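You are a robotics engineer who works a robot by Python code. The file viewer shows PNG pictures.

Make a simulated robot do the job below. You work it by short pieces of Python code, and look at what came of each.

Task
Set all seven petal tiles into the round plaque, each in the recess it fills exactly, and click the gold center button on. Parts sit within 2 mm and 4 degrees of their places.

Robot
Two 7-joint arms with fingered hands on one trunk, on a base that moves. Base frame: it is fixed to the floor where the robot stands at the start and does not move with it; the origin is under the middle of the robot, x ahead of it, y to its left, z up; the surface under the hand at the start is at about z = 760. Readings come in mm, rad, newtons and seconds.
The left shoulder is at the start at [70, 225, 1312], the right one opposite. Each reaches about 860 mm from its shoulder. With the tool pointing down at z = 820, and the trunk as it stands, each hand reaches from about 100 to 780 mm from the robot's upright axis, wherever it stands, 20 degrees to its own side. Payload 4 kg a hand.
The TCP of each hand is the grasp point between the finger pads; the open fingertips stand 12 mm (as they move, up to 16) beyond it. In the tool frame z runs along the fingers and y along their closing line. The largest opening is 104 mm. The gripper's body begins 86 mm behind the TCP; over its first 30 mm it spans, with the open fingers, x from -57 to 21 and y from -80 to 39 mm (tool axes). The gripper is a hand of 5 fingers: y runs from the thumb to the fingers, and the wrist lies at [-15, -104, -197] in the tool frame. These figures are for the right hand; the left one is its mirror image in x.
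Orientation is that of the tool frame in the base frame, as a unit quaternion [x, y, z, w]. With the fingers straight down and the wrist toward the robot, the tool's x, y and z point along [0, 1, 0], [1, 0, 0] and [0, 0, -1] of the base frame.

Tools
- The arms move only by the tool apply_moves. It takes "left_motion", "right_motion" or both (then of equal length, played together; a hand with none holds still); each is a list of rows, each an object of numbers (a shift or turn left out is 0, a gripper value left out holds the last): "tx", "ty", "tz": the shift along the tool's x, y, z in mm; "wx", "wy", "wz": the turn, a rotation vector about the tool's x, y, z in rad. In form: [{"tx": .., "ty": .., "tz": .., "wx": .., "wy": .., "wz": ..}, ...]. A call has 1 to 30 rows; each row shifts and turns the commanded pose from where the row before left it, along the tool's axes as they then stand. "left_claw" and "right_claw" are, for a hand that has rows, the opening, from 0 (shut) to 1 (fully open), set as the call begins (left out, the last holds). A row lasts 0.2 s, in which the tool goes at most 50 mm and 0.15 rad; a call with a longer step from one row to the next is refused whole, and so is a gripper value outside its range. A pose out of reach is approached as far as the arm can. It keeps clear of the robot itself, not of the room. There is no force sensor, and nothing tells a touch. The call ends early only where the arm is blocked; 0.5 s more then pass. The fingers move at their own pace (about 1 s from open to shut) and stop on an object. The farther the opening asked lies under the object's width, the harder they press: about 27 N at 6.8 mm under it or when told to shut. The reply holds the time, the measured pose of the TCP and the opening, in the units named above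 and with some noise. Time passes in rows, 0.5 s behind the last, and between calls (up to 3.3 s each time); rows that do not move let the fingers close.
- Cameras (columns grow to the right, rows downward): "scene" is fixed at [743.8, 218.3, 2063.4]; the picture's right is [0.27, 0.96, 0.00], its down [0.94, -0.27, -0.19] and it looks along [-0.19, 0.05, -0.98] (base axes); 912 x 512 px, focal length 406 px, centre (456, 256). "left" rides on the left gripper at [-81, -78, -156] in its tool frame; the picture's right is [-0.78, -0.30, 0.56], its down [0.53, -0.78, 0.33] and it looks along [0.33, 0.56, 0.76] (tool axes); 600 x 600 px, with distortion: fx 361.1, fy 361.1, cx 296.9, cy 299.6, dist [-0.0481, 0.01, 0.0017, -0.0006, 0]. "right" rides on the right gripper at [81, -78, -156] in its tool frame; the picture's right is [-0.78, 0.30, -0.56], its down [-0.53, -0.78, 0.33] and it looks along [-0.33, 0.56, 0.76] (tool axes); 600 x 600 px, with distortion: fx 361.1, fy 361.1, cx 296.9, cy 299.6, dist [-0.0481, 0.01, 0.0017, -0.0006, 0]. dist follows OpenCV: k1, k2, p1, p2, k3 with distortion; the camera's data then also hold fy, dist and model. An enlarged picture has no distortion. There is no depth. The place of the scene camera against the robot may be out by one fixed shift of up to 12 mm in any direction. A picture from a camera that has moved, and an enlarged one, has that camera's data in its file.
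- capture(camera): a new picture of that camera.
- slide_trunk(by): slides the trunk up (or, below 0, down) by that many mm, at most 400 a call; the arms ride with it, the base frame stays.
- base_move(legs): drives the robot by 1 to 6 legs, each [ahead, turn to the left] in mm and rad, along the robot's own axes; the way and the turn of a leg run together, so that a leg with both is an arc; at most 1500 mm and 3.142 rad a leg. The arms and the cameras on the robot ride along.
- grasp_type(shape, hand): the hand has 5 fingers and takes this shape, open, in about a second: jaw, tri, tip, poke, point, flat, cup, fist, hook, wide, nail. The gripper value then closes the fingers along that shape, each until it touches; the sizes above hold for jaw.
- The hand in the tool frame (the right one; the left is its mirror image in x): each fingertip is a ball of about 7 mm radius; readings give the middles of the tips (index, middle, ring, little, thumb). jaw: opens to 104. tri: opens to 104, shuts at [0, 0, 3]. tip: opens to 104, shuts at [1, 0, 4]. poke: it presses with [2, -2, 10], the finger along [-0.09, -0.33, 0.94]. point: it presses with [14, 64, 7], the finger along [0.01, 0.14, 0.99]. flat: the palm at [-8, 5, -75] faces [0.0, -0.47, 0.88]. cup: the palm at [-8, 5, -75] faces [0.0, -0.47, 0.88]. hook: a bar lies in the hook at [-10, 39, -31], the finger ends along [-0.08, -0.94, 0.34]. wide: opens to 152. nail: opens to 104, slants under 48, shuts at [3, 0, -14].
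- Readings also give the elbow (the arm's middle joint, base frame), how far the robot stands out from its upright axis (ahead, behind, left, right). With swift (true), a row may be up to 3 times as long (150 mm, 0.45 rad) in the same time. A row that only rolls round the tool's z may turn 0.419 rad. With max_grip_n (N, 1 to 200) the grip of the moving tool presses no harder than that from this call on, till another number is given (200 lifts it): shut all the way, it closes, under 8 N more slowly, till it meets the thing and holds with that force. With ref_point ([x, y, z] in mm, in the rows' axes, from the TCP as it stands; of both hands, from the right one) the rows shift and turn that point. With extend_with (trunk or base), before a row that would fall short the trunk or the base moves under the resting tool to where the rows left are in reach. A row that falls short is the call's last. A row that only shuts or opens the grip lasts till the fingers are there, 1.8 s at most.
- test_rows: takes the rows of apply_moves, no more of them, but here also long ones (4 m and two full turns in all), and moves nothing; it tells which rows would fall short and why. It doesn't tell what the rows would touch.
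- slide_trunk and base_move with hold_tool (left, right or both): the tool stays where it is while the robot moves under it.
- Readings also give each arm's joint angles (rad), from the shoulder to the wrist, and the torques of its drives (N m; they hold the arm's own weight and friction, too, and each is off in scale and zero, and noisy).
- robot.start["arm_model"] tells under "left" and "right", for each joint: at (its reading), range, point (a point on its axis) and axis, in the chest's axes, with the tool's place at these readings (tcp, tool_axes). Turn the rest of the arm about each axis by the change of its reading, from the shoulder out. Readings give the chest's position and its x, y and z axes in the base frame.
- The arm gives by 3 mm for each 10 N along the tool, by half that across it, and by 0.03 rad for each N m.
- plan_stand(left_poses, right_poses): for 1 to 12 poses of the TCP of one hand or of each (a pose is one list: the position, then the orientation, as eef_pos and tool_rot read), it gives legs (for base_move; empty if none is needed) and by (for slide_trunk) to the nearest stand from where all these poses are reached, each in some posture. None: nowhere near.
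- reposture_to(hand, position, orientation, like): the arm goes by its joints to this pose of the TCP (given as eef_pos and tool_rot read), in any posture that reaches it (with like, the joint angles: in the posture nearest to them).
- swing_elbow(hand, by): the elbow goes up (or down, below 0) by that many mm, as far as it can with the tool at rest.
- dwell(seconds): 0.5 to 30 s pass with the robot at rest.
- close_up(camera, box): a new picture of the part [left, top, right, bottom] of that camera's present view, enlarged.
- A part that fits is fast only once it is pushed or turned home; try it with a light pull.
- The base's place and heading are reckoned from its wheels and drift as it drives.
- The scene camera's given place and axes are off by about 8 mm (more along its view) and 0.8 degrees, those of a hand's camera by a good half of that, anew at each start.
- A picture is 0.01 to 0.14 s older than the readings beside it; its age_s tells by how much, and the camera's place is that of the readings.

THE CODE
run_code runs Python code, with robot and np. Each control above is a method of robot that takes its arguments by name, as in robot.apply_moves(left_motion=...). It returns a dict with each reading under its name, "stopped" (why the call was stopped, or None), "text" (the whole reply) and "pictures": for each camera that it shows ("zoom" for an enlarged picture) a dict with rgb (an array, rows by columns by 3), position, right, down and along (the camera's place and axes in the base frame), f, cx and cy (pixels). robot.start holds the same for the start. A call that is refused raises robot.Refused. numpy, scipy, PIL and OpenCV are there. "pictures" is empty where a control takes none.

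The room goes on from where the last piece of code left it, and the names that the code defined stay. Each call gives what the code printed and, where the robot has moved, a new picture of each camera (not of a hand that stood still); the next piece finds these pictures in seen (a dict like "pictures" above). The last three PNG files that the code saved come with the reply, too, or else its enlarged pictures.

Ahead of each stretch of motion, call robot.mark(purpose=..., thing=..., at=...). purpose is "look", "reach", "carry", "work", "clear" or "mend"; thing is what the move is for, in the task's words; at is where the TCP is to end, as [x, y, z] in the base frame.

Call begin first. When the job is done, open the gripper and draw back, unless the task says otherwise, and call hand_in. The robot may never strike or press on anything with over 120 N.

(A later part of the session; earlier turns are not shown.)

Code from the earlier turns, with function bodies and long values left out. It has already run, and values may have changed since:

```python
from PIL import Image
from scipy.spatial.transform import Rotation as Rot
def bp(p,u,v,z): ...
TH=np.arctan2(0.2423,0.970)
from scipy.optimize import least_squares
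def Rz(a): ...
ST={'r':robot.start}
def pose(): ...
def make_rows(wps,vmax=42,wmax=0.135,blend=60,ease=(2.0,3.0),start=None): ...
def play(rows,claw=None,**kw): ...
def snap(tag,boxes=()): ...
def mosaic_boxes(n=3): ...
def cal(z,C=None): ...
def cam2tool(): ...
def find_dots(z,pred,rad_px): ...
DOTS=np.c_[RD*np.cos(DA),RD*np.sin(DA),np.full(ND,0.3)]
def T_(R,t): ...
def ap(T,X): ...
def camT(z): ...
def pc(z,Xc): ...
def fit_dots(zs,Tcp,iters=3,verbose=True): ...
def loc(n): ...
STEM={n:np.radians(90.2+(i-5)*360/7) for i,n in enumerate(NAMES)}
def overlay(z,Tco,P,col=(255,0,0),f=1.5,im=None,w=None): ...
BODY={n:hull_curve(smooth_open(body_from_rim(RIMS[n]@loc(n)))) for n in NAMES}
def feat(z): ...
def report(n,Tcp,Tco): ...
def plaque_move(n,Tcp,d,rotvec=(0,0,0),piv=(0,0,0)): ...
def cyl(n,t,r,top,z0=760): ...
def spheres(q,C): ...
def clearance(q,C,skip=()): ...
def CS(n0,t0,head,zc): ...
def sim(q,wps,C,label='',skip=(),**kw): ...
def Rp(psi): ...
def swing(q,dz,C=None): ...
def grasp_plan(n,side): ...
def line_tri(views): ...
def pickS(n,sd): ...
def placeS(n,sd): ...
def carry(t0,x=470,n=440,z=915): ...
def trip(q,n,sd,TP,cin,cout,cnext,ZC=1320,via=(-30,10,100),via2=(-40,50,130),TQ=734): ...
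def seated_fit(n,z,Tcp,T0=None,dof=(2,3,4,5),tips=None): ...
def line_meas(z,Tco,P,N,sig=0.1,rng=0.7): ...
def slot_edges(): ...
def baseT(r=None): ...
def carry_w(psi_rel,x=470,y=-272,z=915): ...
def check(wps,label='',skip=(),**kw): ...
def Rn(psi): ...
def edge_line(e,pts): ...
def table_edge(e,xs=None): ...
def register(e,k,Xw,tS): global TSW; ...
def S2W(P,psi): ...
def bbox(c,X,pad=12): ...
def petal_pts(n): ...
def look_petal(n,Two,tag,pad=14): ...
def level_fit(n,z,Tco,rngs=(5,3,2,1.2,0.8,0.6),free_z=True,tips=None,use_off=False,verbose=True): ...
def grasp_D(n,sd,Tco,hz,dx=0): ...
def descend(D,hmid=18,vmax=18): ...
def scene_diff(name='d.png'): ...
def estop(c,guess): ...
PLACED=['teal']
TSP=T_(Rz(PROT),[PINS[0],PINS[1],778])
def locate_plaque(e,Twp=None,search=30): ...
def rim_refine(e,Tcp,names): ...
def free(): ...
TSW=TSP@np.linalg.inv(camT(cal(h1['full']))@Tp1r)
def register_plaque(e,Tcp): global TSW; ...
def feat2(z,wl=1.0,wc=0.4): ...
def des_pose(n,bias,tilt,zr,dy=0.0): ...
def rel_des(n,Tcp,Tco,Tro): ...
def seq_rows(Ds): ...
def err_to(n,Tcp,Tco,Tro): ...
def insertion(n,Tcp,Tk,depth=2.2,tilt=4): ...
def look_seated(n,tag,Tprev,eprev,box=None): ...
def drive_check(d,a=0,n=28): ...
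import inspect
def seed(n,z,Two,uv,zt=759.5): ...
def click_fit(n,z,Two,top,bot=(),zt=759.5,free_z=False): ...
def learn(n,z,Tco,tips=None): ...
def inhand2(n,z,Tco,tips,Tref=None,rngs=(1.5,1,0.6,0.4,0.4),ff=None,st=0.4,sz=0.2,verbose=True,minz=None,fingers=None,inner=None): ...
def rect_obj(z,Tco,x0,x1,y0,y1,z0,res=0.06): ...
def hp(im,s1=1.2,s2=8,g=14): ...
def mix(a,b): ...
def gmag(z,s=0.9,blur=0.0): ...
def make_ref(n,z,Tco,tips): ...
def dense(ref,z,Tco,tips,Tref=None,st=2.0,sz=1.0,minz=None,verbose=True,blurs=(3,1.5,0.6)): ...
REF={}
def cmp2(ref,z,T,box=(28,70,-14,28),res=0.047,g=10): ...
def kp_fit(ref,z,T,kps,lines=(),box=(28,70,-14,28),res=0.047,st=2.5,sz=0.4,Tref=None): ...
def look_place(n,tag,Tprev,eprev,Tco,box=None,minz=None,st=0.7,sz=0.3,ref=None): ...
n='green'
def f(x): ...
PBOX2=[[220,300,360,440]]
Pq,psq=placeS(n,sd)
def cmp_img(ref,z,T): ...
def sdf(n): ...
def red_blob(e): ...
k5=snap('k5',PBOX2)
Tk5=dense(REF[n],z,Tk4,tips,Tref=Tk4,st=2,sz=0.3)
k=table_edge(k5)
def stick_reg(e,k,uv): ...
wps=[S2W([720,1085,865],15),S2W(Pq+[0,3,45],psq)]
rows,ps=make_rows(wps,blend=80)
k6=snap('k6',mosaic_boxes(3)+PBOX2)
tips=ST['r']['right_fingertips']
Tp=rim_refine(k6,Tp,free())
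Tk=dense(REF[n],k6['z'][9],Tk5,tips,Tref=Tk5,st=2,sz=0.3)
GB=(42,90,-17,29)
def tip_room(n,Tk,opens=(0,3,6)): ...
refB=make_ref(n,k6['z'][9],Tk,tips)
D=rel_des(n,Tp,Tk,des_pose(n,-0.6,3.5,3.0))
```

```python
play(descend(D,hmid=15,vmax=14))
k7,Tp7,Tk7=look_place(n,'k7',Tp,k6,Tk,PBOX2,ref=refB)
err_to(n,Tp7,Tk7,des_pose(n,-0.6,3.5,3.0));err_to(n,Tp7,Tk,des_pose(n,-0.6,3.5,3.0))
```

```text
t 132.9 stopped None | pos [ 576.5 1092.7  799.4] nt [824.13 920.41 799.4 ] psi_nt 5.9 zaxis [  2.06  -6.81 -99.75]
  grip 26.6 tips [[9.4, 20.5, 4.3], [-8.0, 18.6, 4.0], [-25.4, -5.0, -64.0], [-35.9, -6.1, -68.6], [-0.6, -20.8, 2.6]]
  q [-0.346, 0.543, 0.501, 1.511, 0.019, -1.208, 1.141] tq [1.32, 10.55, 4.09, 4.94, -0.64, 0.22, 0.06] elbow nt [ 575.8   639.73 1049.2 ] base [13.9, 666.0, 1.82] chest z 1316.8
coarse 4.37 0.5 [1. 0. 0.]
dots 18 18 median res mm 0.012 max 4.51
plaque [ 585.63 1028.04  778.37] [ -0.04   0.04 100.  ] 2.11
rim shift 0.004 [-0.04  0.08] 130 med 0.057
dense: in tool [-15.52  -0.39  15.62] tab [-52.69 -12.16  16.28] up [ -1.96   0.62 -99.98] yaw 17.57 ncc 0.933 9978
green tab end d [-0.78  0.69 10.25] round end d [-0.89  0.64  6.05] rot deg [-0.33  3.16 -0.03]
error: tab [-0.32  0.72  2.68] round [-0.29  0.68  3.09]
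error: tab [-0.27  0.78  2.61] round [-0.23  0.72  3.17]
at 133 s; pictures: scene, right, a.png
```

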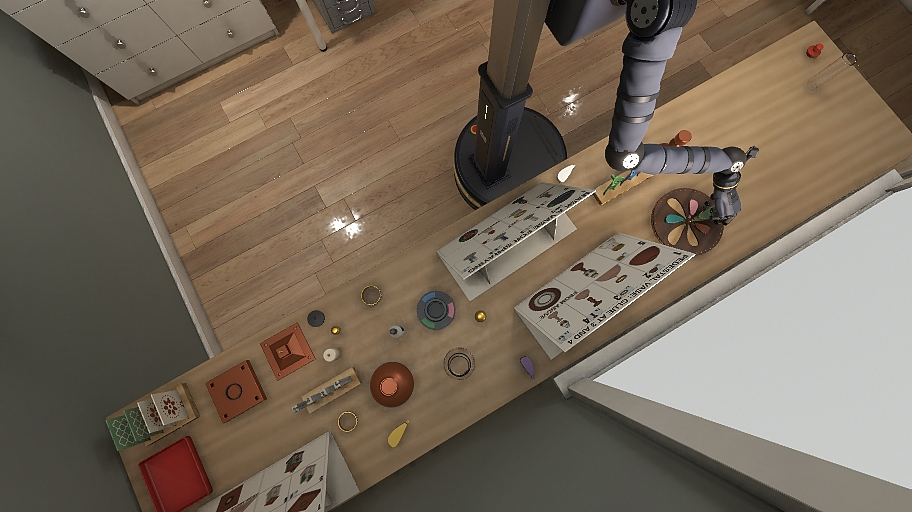

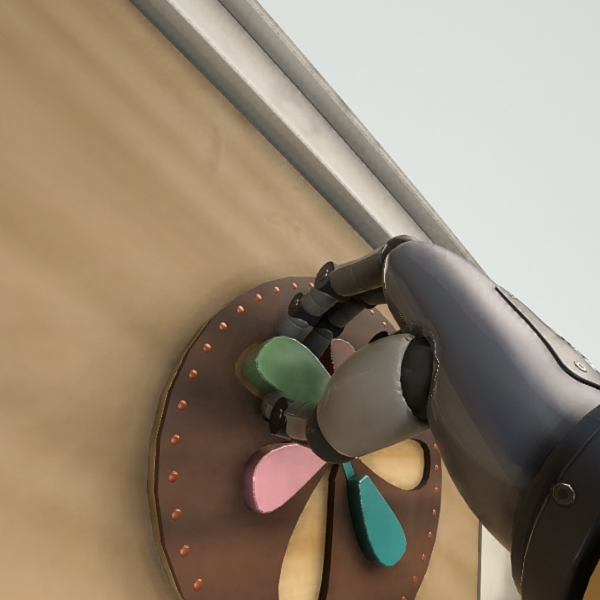

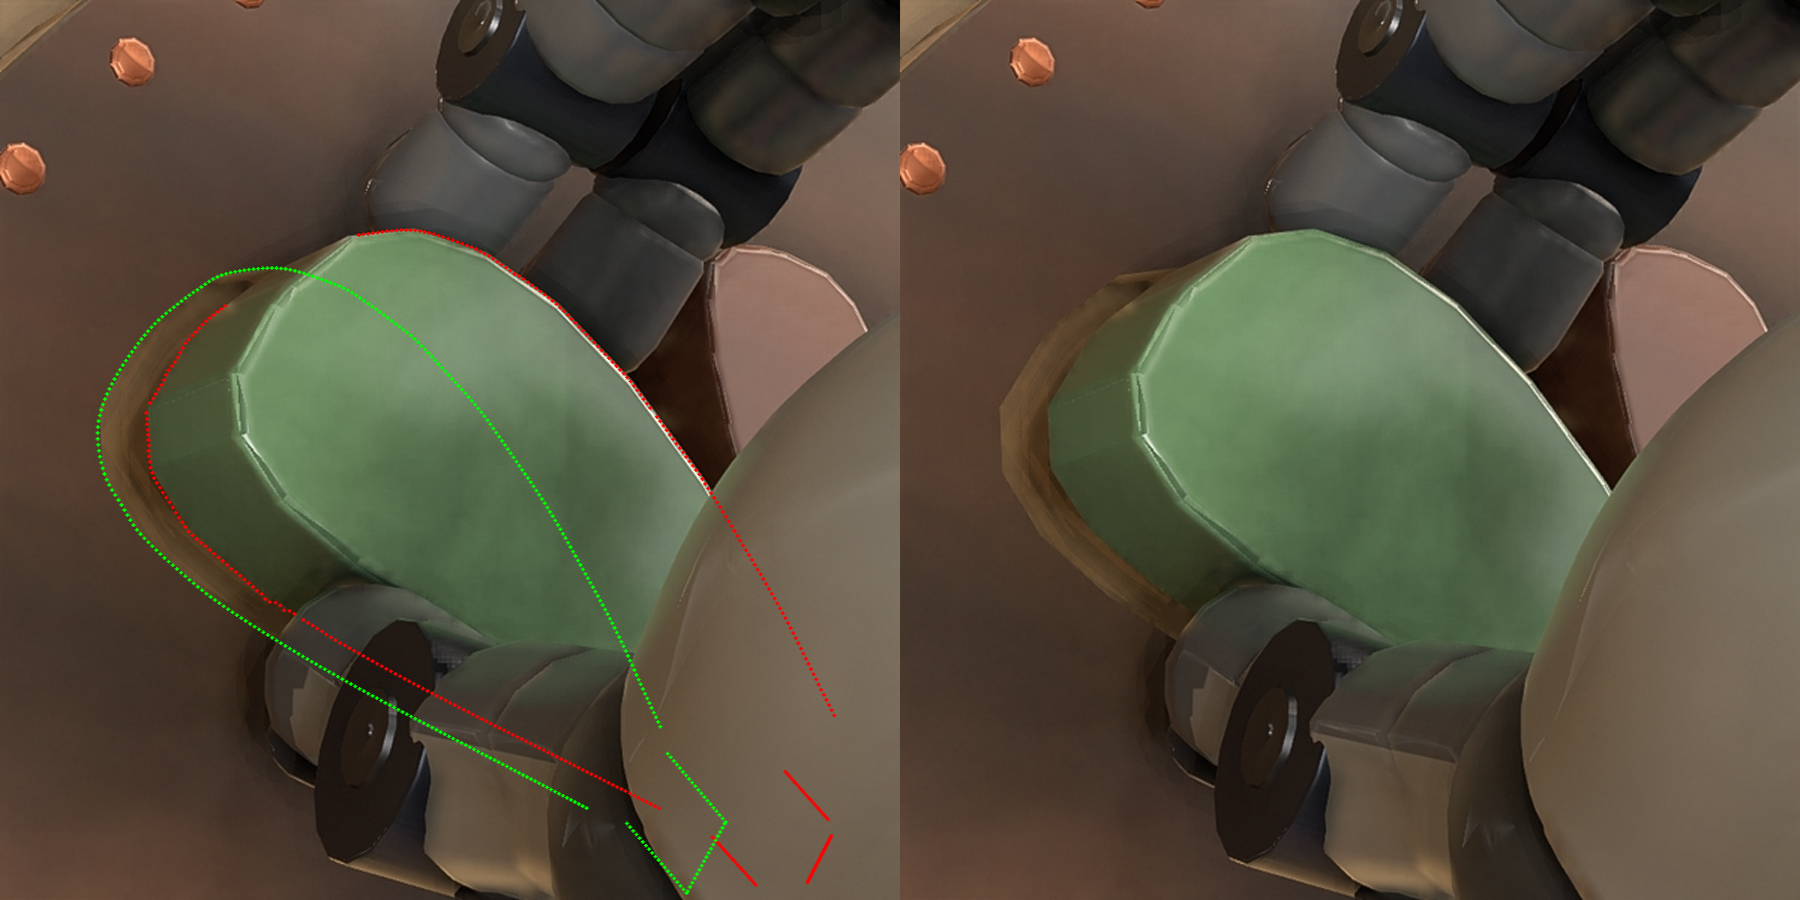

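```python
Tk=Tk7
play(seq_rows([rel_des(n,Tp7,Tk,des_pose(n,-0.6,3.5,a)) for a in (3.0,0.8)]))
k8,Tp8,Tk8=look_place(n,'k8',Tp7,k7,Tk,PBOX2,ref=refB)
err_to(n,Tp8,Tk8,des_pose(n,-0.6,3.5,0.8));
```

```text
t 133.6 stopped None | pos [ 577.  1092.9  794. ] nt [824.66 920.49 794.  ] psi_nt 5.8 zaxis [  1.97  -7.97 -99.66]
  grip 26.6 tips [[9.4, 20.5, 4.3], [-8.0, 18.6, 4.0], [-25.4, -5.0, -64.0], [-35.9, -6.1, -68.6], [-0.6, -20.8, 2.6]]
  q [-0.33, 0.545, 0.489, 1.482, 0.017, -1.199, 1.138] tq [2.66, 11.14, 3.95, 5.3, -0.81, 0.2, 0.12] elbow nt [ 578.23  641.59 1048.1 ] base [13.9, 666.0, 1.82] chest z 1316.7
coarse 4.16 -0.5 [0. 0. 0.]
dots 19 19 median res mm 0.014 max 4.34
plaque [ 585.81 1026.96  777.7 ] [  0.01   0.06 100.  ] 2.14
rim shift 0.0 [-0.01  0.08] 159 med 0.045
dense: in tool [-15.68  -0.41  15.6 ] tab [-52.82 -12.29  16.04] up [ -1.39   0.65 -99.99] yaw 17.74 ncc 0.909 9964
green tab end d [-0.15 -0.27  4.65] round end d [-0.32 -0.54 -0.69] rot deg [-0.27  4.04 -0.2 ]
error: tab [ 0.31 -0.24 -0.72] round [ 0.29 -0.5  -1.44]
at 134 s; pictures: scene, right, a.png
```

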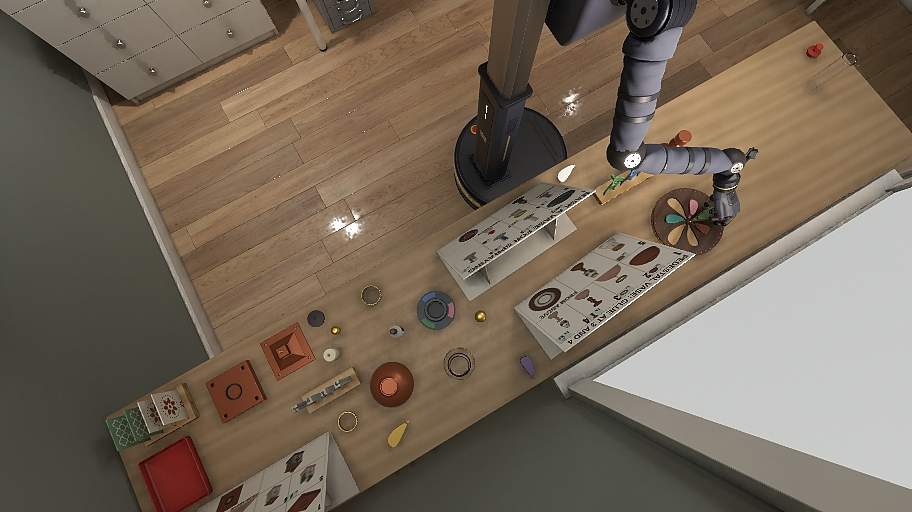

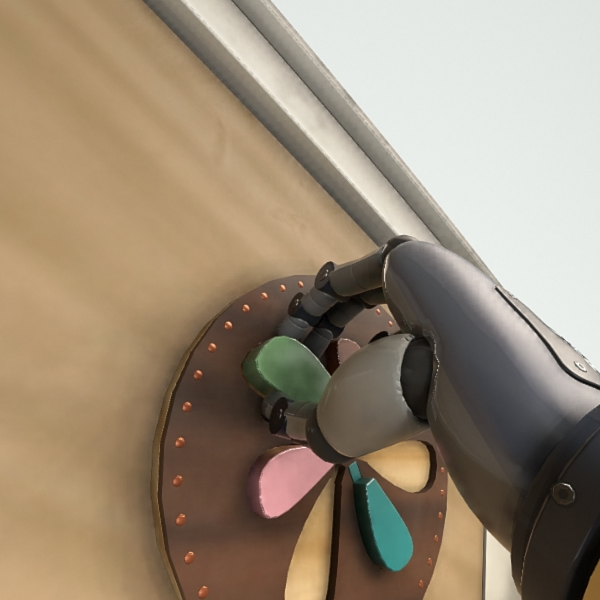

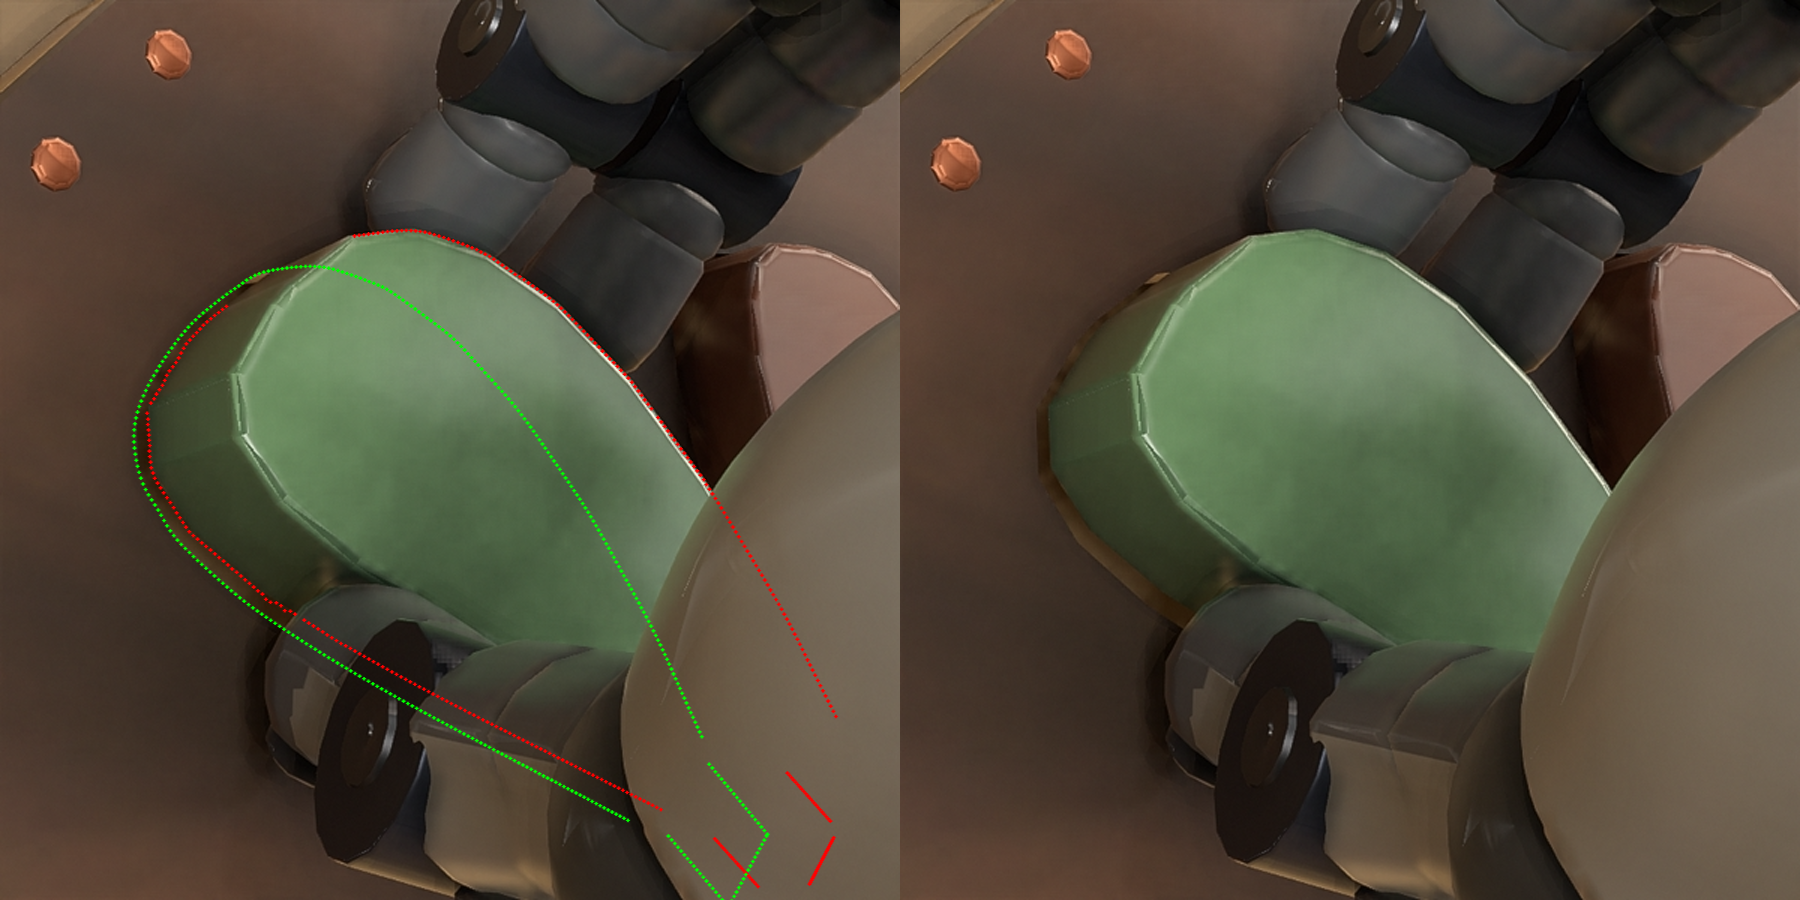

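```python
Tk=Tk8
play(seq_rows([rel_des(n,Tp8,Tk,des_pose(n,*a,dy=-0.1)) for a in [(-0.2,3.8,-2.2),(0.3,2.6,-2.5),(0.5,1.3,-2.4),(0.5,0,-2.3)]]))
k9,Tp9,Tk9=look_place(n,'k9',Tp8,k8,Tk,PBOX2,minz=3,ref=refB);report(n,Tp9,Tk)
```

```text
t 134.8 stopped None | pos [ 578.4 1093.4  791.5] nt [826.14 920.63 791.5 ] psi_nt 5.9 zaxis [  1.31  -0.92 -99.99]
  grip 24.8 tips [[9.4, 20.5, 4.3], [-7.6, 19.9, 3.2], [-25.4, -5.0, -64.0], [-35.9, -6.1, -68.6], [-0.6, -20.8, 2.6]]
  q [-0.36, 0.517, 0.517, 1.496, 0.014, -1.121, 1.162] tq [1.04, 10.98, 3.8, 5.22, -0.61, 0.17, 0.05] elbow nt [ 566.51  629.78 1043.9 ] base [13.9, 666.0, 1.82] chest z 1316.8
coarse 4.1 0.0 [0. 1. 0.]
dots 15 15 median res mm 0.013 max 0.06
plaque [ 585.36 1029.27  779.48] [ -0.19  -0.03 100.  ] 2.1
rim shift 0.025 [-0.04  0.05] 135 med 0.025
dense: in tool [-15.68   0.37  15.38] tab [-53.39  -9.61  15.11] up [   0.55    0.57 -100.  ] yaw 14.82 ncc 0.775 8273
green tab end d [ 0.86 -3.07 -1.5 ] round end d [ 0.38  0.54 -3.02] rot deg [-0.46  1.11  2.76]
green tab end d [ 0.58 -0.37 -2.45] round end d [ 0.6  -0.56 -2.53] rot deg [-0.11  0.05 -0.14]
at 135 s; pictures: scene, right, a.png
```

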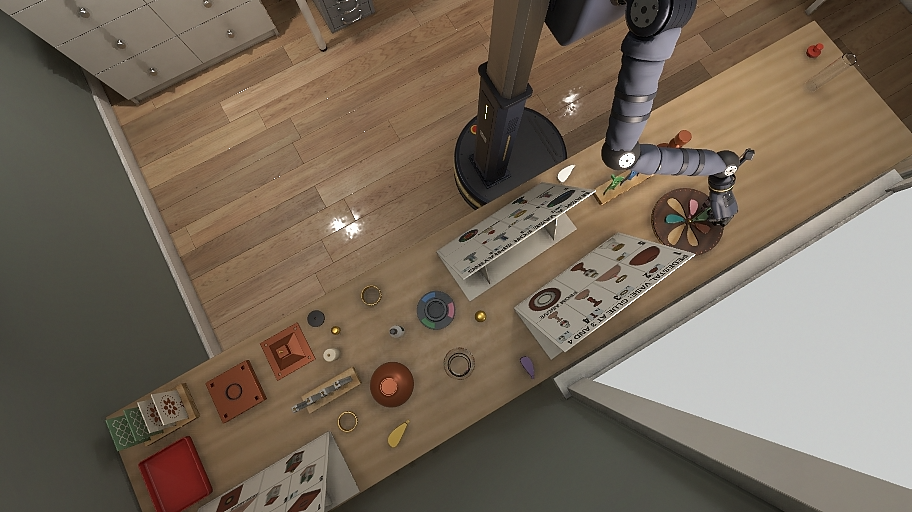

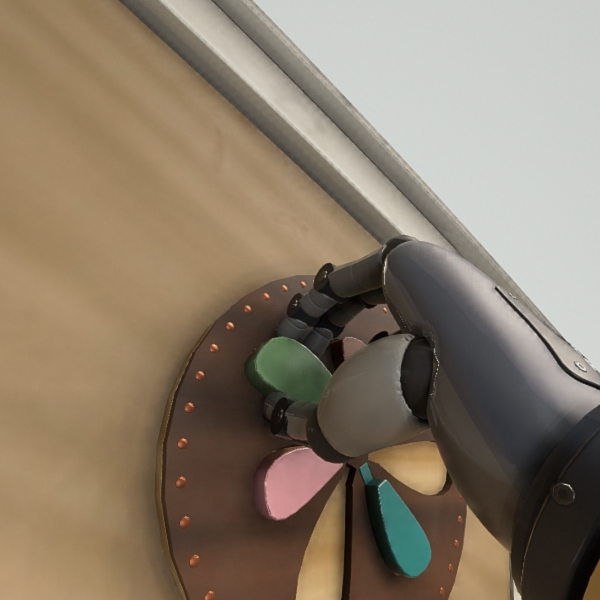

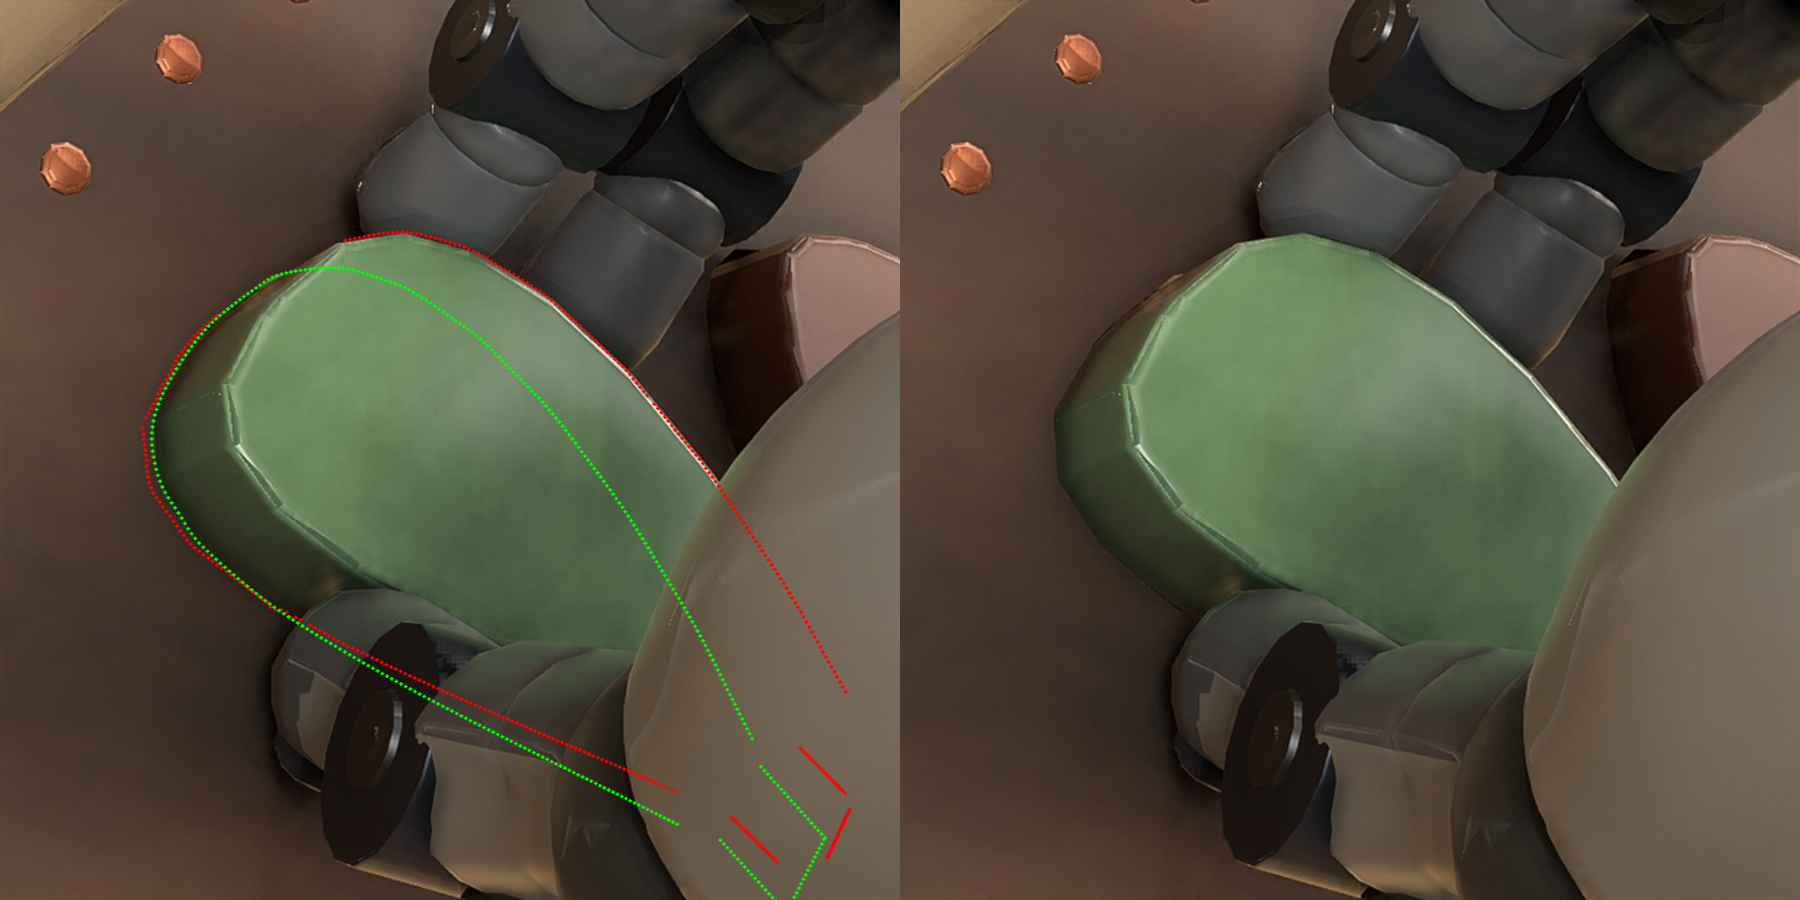

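```python
z=k9['z'][9];tips=ST['r']['right_fingertips']
for st_,sz_ in ((2,0.5),(5,1),(10,2)):
    T=dense(refB,z,Tk9,tips,Tref=Tk,st=st_,sz=sz_,minz=4.5);report(n,Tp9,T)
Tk9b=T
T=dense(REF[n],z,Tk9b,tips,Tref=Tk,st=10,sz=2,minz=4.5);report(n,Tp9,T)
Image.fromarray(cmp_img(refB,z,Tk9b)).save('a.png')
Image.fromarray(cmp2(refB,z,Tk9b,GB,0.054)).save('b.png')
zs=robot.close_up(camera='scene',box=[645,180,735,260])['pictures']['zoom'];Image.fromarray(zs['rgb']).save('c.png')
```

```text
dense: in tool [-16.5   -0.07  15.  ] tab [-53.9  -11.02  13.43] up [  3.93   0.91 -99.92] yaw 16.31 ncc 0.876 7705
green tab end d [-0.03 -1.87  0.18] round end d [-0.33 -0.24 -3.9 ] rot deg [-0.85  3.01  1.26]
dense: in tool [-16.78   0.12  15.29] tab [-54.14 -10.92  13.5 ] up [  4.59   0.68 -99.89] yaw 16.47 ncc 0.879 7705
green tab end d [-0.24 -2.03  0.11] round end d [-0.54 -0.61 -4.43] rot deg [-1.09  3.33  1.11]
dense: in tool [-17.34   0.99  16.54] tab [-54.74  -9.93  14.7 ] up [  5.    -0.29 -99.87] yaw 16.27 ncc 0.881 7759
green tab end d [-0.52 -3.17 -1.07] round end d [-0.87 -1.5  -5.79] rot deg [-1.68  3.4   1.33]
dense: in tool [-17.32   1.13  16.67] tab [-54.79  -9.51  14.85] up [  4.81   0.12 -99.88] yaw 15.84 ncc 0.848 7623
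green tab end d [-0.45 -3.59 -1.22] round end d [-0.86 -1.36 -5.86] rot deg [-1.42  3.37  1.75]
at 135 s; pictures: a.png, b.png, c.png
```

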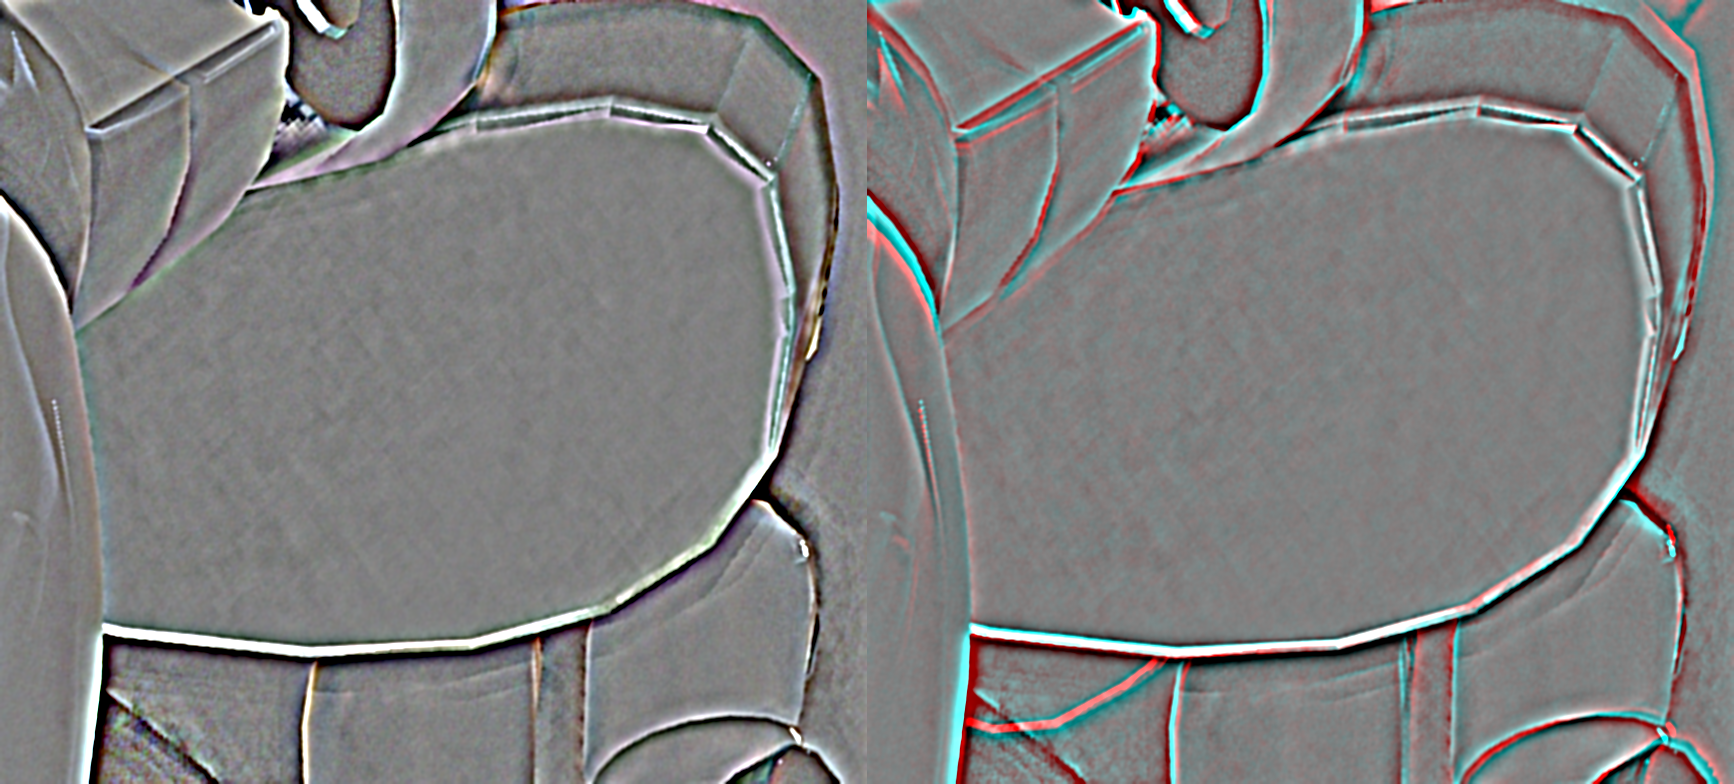

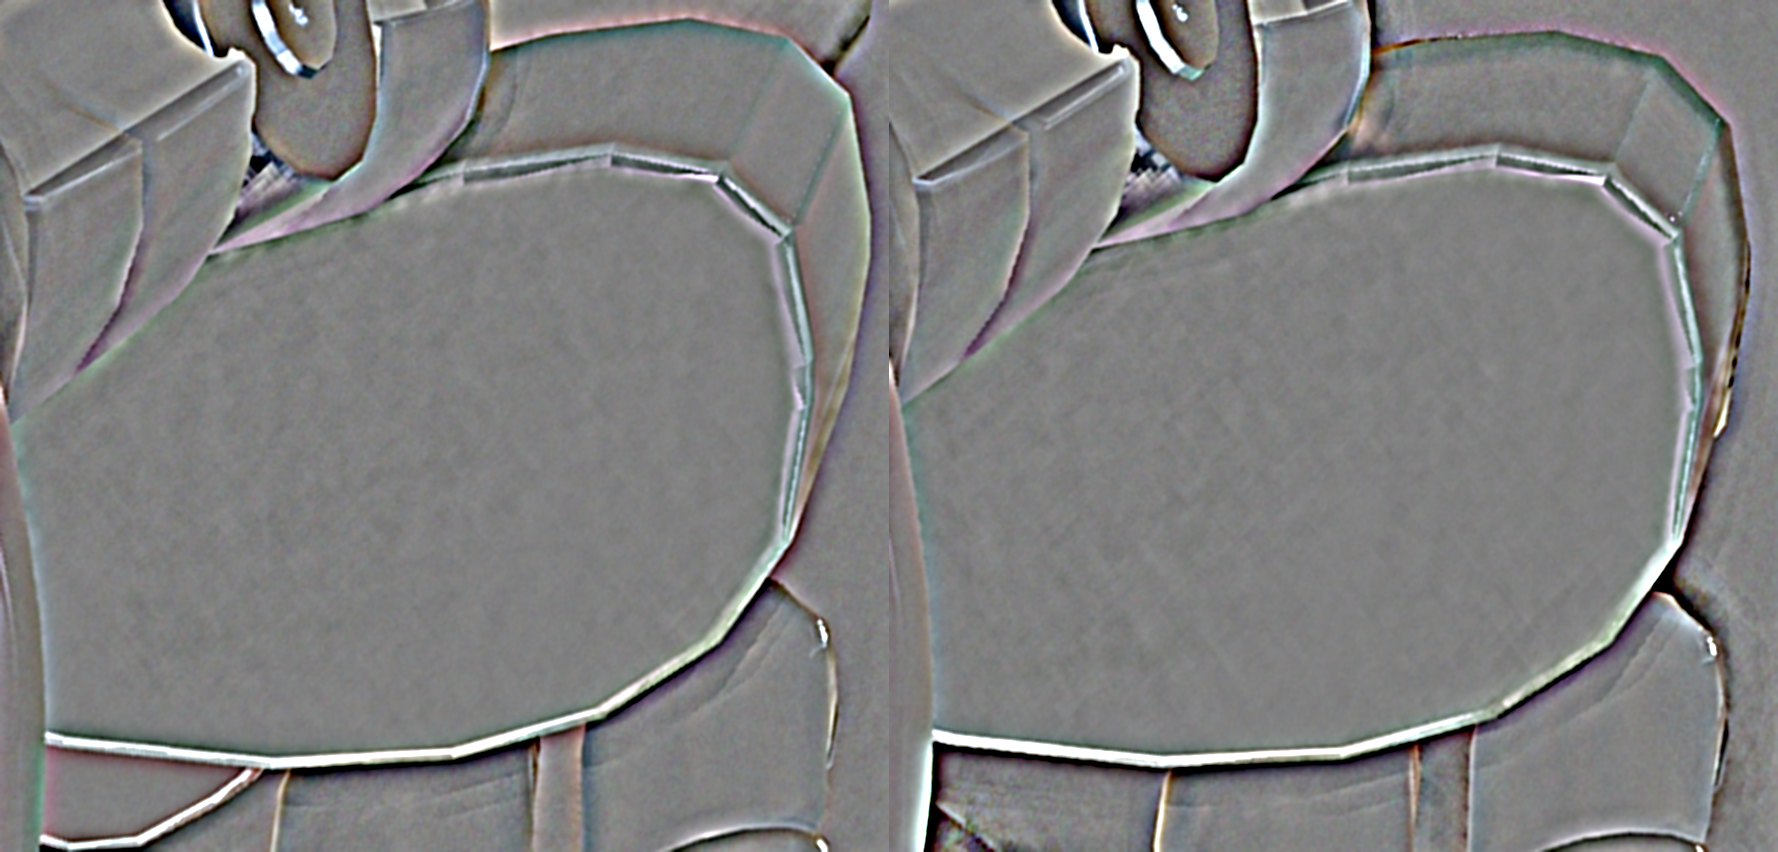

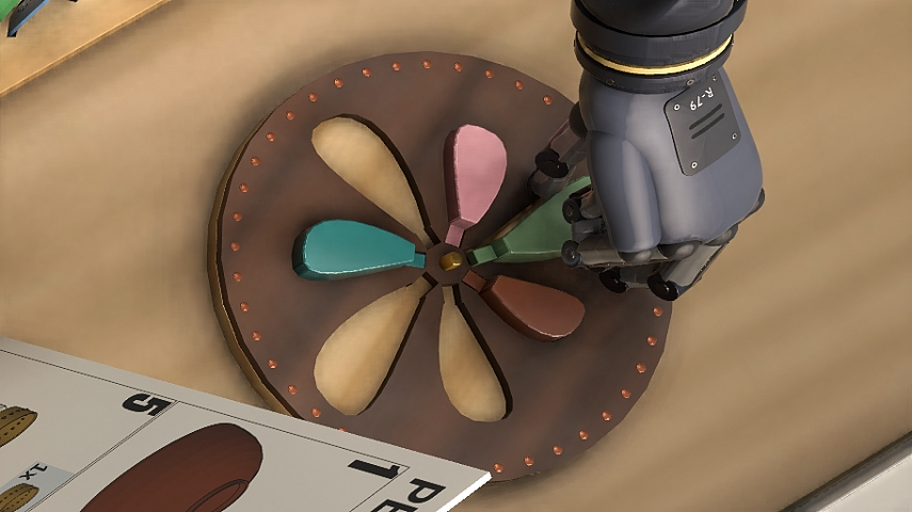

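```python
Tk=dense(refB,z,Tk9,tips,Tref=Tk8,st=3,sz=0.5,minz=4.5);report(n,Tp9,Tk)
robot.mark(purpose='mend',thing='green petal tile',at=[float(x) for x in pose()[0]])
D2=rel_des(n,Tp9,Tk,des_pose(n,0.1,3.4,-3.4,dy=0.1));print(D2[:3,3],np.degrees(Rot.from_matrix(D2[:3,:3]).as_rotvec()))
D1=plaque_move(n,Tp9,np.array([0.1,0.1,0.7]))
play(seq_rows([D1,D2]))
k10,Tp10,Tk10=look_place(n,'k10',Tp9,k9,Tk,PBOX2,minz=4.5,ref=refB,st=2,sz=0.4);report(n,Tp10,Tk)
zs=robot.close_up(camera='scene',box=[665,205,721,237])['pictures']['zoom'];Image.fromarray(zs['rgb']).save('c.png')
```

```text
dense: in tool [-16.59  -0.09  14.98] tab [-53.96 -11.12  13.26] up [  4.31   0.98 -99.9 ] yaw 16.44 ncc 0.877 7698
green tab end d [-0.12 -1.79  0.35] round end d [-0.42 -0.33 -4.02] rot deg [-0.88  3.23  1.14]
[ 0.66 -0.48 -0.61] [0.65 0.02 1.15]
t 135.5 stopped None | pos [ 578.3 1093.   791.4] nt [825.95 920.27 791.4 ] psi_nt 4.8 zaxis [  0.28  -1.67 -99.99]
  grip 24.5 tips [[9.4, 20.5, 4.3], [-7.6, 19.9, 3.2], [-25.4, -5.0, -64.0], [-35.9, -6.1, -68.6], [-0.6, -20.8, 2.6]]
  q [-0.351, 0.518, 0.52, 1.491, 0.021, -1.14, 1.162] tq [1.76, 11.16, 3.6, 5.18, -0.55, 0.04, 0.08] elbow nt [ 570.73  635.94 1045.8 ] base [13.9, 666.0, 1.82] chest z 1316.7
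coarse 3.14 0.0 [-1.  2. -0.]
dots 15 15 median res mm 0.011 max 0.04
plaque [ 585.01 1029.51  777.77] [ -0.02   0.   100.  ] 2.21
rim shift 0.018 [-0.03  0.06] 106 med 0.022
dense: in tool [-16.28  -0.28  15.34] tab [-53.42 -12.09  14.15] up [  3.07   0.37 -99.95] yaw 17.65 ncc 0.897 7795
green tab end d [-0.48  0.43 -0.27] round end d [-0.43 -1.01 -4.04] rot deg [-0.33  2.83 -1.09]
green tab end d [-0.69 -0.65  0.62] round end d [-0.86 -0.5  -4.15] rot deg [-0.17  3.62  0.12]
at 136 s; pictures: scene, a.png, c.png
```

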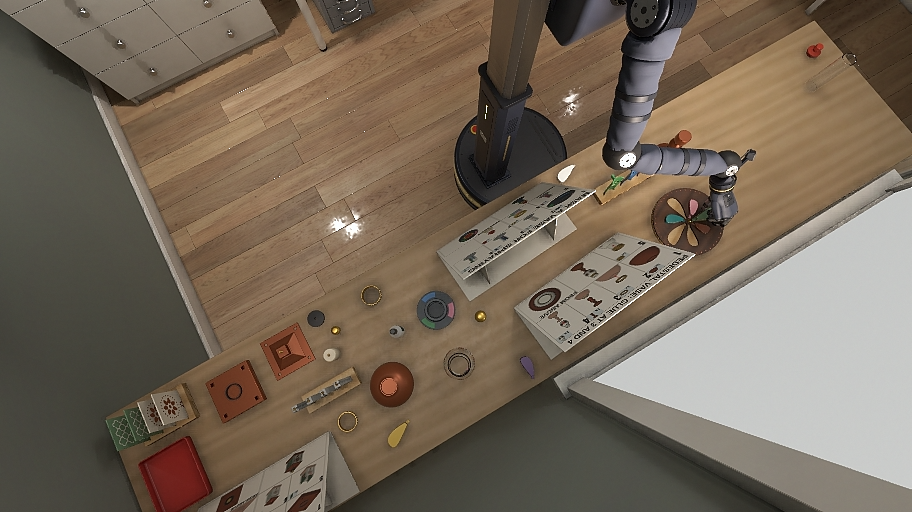

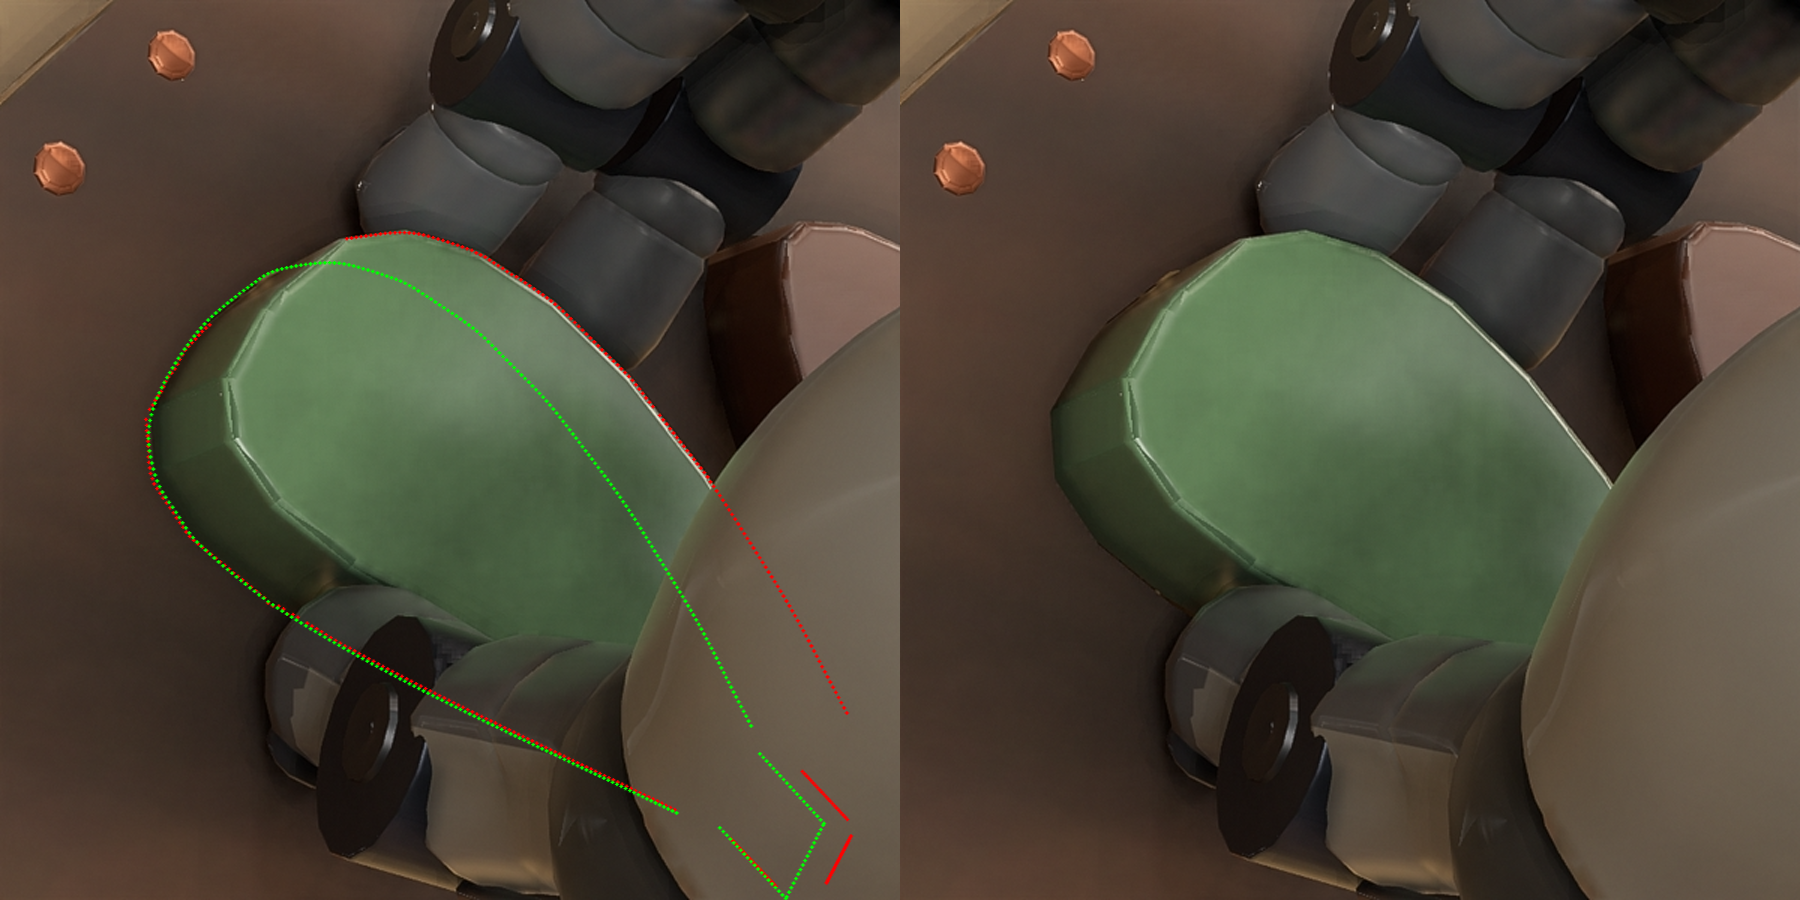

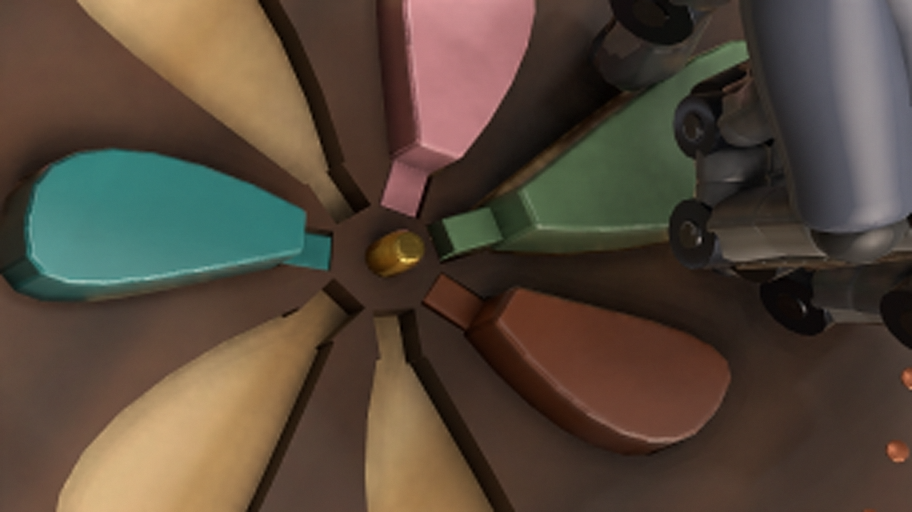

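```python
zsw=robot.close_up(camera='scene',box=[610,178,762,263])['pictures']['zoom']
Ts0=T_(Rz(TH),[0,0,0])@TSP     # plaque in the original base frame
print(ap(Ts0,[0,0,0]),pc(zsw,ap(np.linalg.inv(camT(zsw))@Ts0,[0,0,0])),zsw['rgb'].shape)
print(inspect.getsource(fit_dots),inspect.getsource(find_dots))
Image.fromarray(overlay(zsw,np.linalg.inv(camT(zsw))@Ts0,DOTS,f=1.8)).save('a.png')
```

```text
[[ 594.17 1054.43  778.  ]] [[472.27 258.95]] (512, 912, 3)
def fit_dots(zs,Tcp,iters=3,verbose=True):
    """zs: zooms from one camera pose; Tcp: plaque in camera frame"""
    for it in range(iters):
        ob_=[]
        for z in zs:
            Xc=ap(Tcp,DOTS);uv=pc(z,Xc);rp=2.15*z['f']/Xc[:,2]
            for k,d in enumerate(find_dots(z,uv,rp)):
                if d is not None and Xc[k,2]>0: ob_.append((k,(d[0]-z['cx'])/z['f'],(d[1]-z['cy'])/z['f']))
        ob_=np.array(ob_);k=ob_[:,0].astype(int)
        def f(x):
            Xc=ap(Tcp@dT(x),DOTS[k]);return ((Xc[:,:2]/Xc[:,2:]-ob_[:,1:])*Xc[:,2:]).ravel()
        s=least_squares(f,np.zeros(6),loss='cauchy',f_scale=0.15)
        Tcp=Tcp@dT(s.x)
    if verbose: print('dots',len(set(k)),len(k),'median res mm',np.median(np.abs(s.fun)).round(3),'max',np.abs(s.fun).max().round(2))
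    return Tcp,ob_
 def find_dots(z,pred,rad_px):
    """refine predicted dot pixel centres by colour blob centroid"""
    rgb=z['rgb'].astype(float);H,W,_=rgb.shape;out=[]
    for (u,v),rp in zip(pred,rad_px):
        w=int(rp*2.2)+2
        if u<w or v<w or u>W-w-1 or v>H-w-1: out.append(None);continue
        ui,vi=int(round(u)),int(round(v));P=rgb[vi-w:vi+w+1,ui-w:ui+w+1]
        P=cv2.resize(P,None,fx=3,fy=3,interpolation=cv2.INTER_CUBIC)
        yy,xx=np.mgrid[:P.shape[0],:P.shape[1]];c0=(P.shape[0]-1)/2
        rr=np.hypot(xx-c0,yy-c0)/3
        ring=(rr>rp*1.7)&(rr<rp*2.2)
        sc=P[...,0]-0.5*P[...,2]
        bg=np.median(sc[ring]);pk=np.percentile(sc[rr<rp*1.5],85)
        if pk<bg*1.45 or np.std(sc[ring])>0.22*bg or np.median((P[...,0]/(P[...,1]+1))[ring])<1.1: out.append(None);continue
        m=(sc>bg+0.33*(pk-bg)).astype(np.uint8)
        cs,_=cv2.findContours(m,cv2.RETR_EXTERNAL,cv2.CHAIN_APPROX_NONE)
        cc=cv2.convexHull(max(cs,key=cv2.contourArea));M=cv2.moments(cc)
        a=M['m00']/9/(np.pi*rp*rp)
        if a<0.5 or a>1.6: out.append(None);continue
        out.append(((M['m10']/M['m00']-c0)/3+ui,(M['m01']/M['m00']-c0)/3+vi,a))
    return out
at 136 s; pictures: a.png
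```

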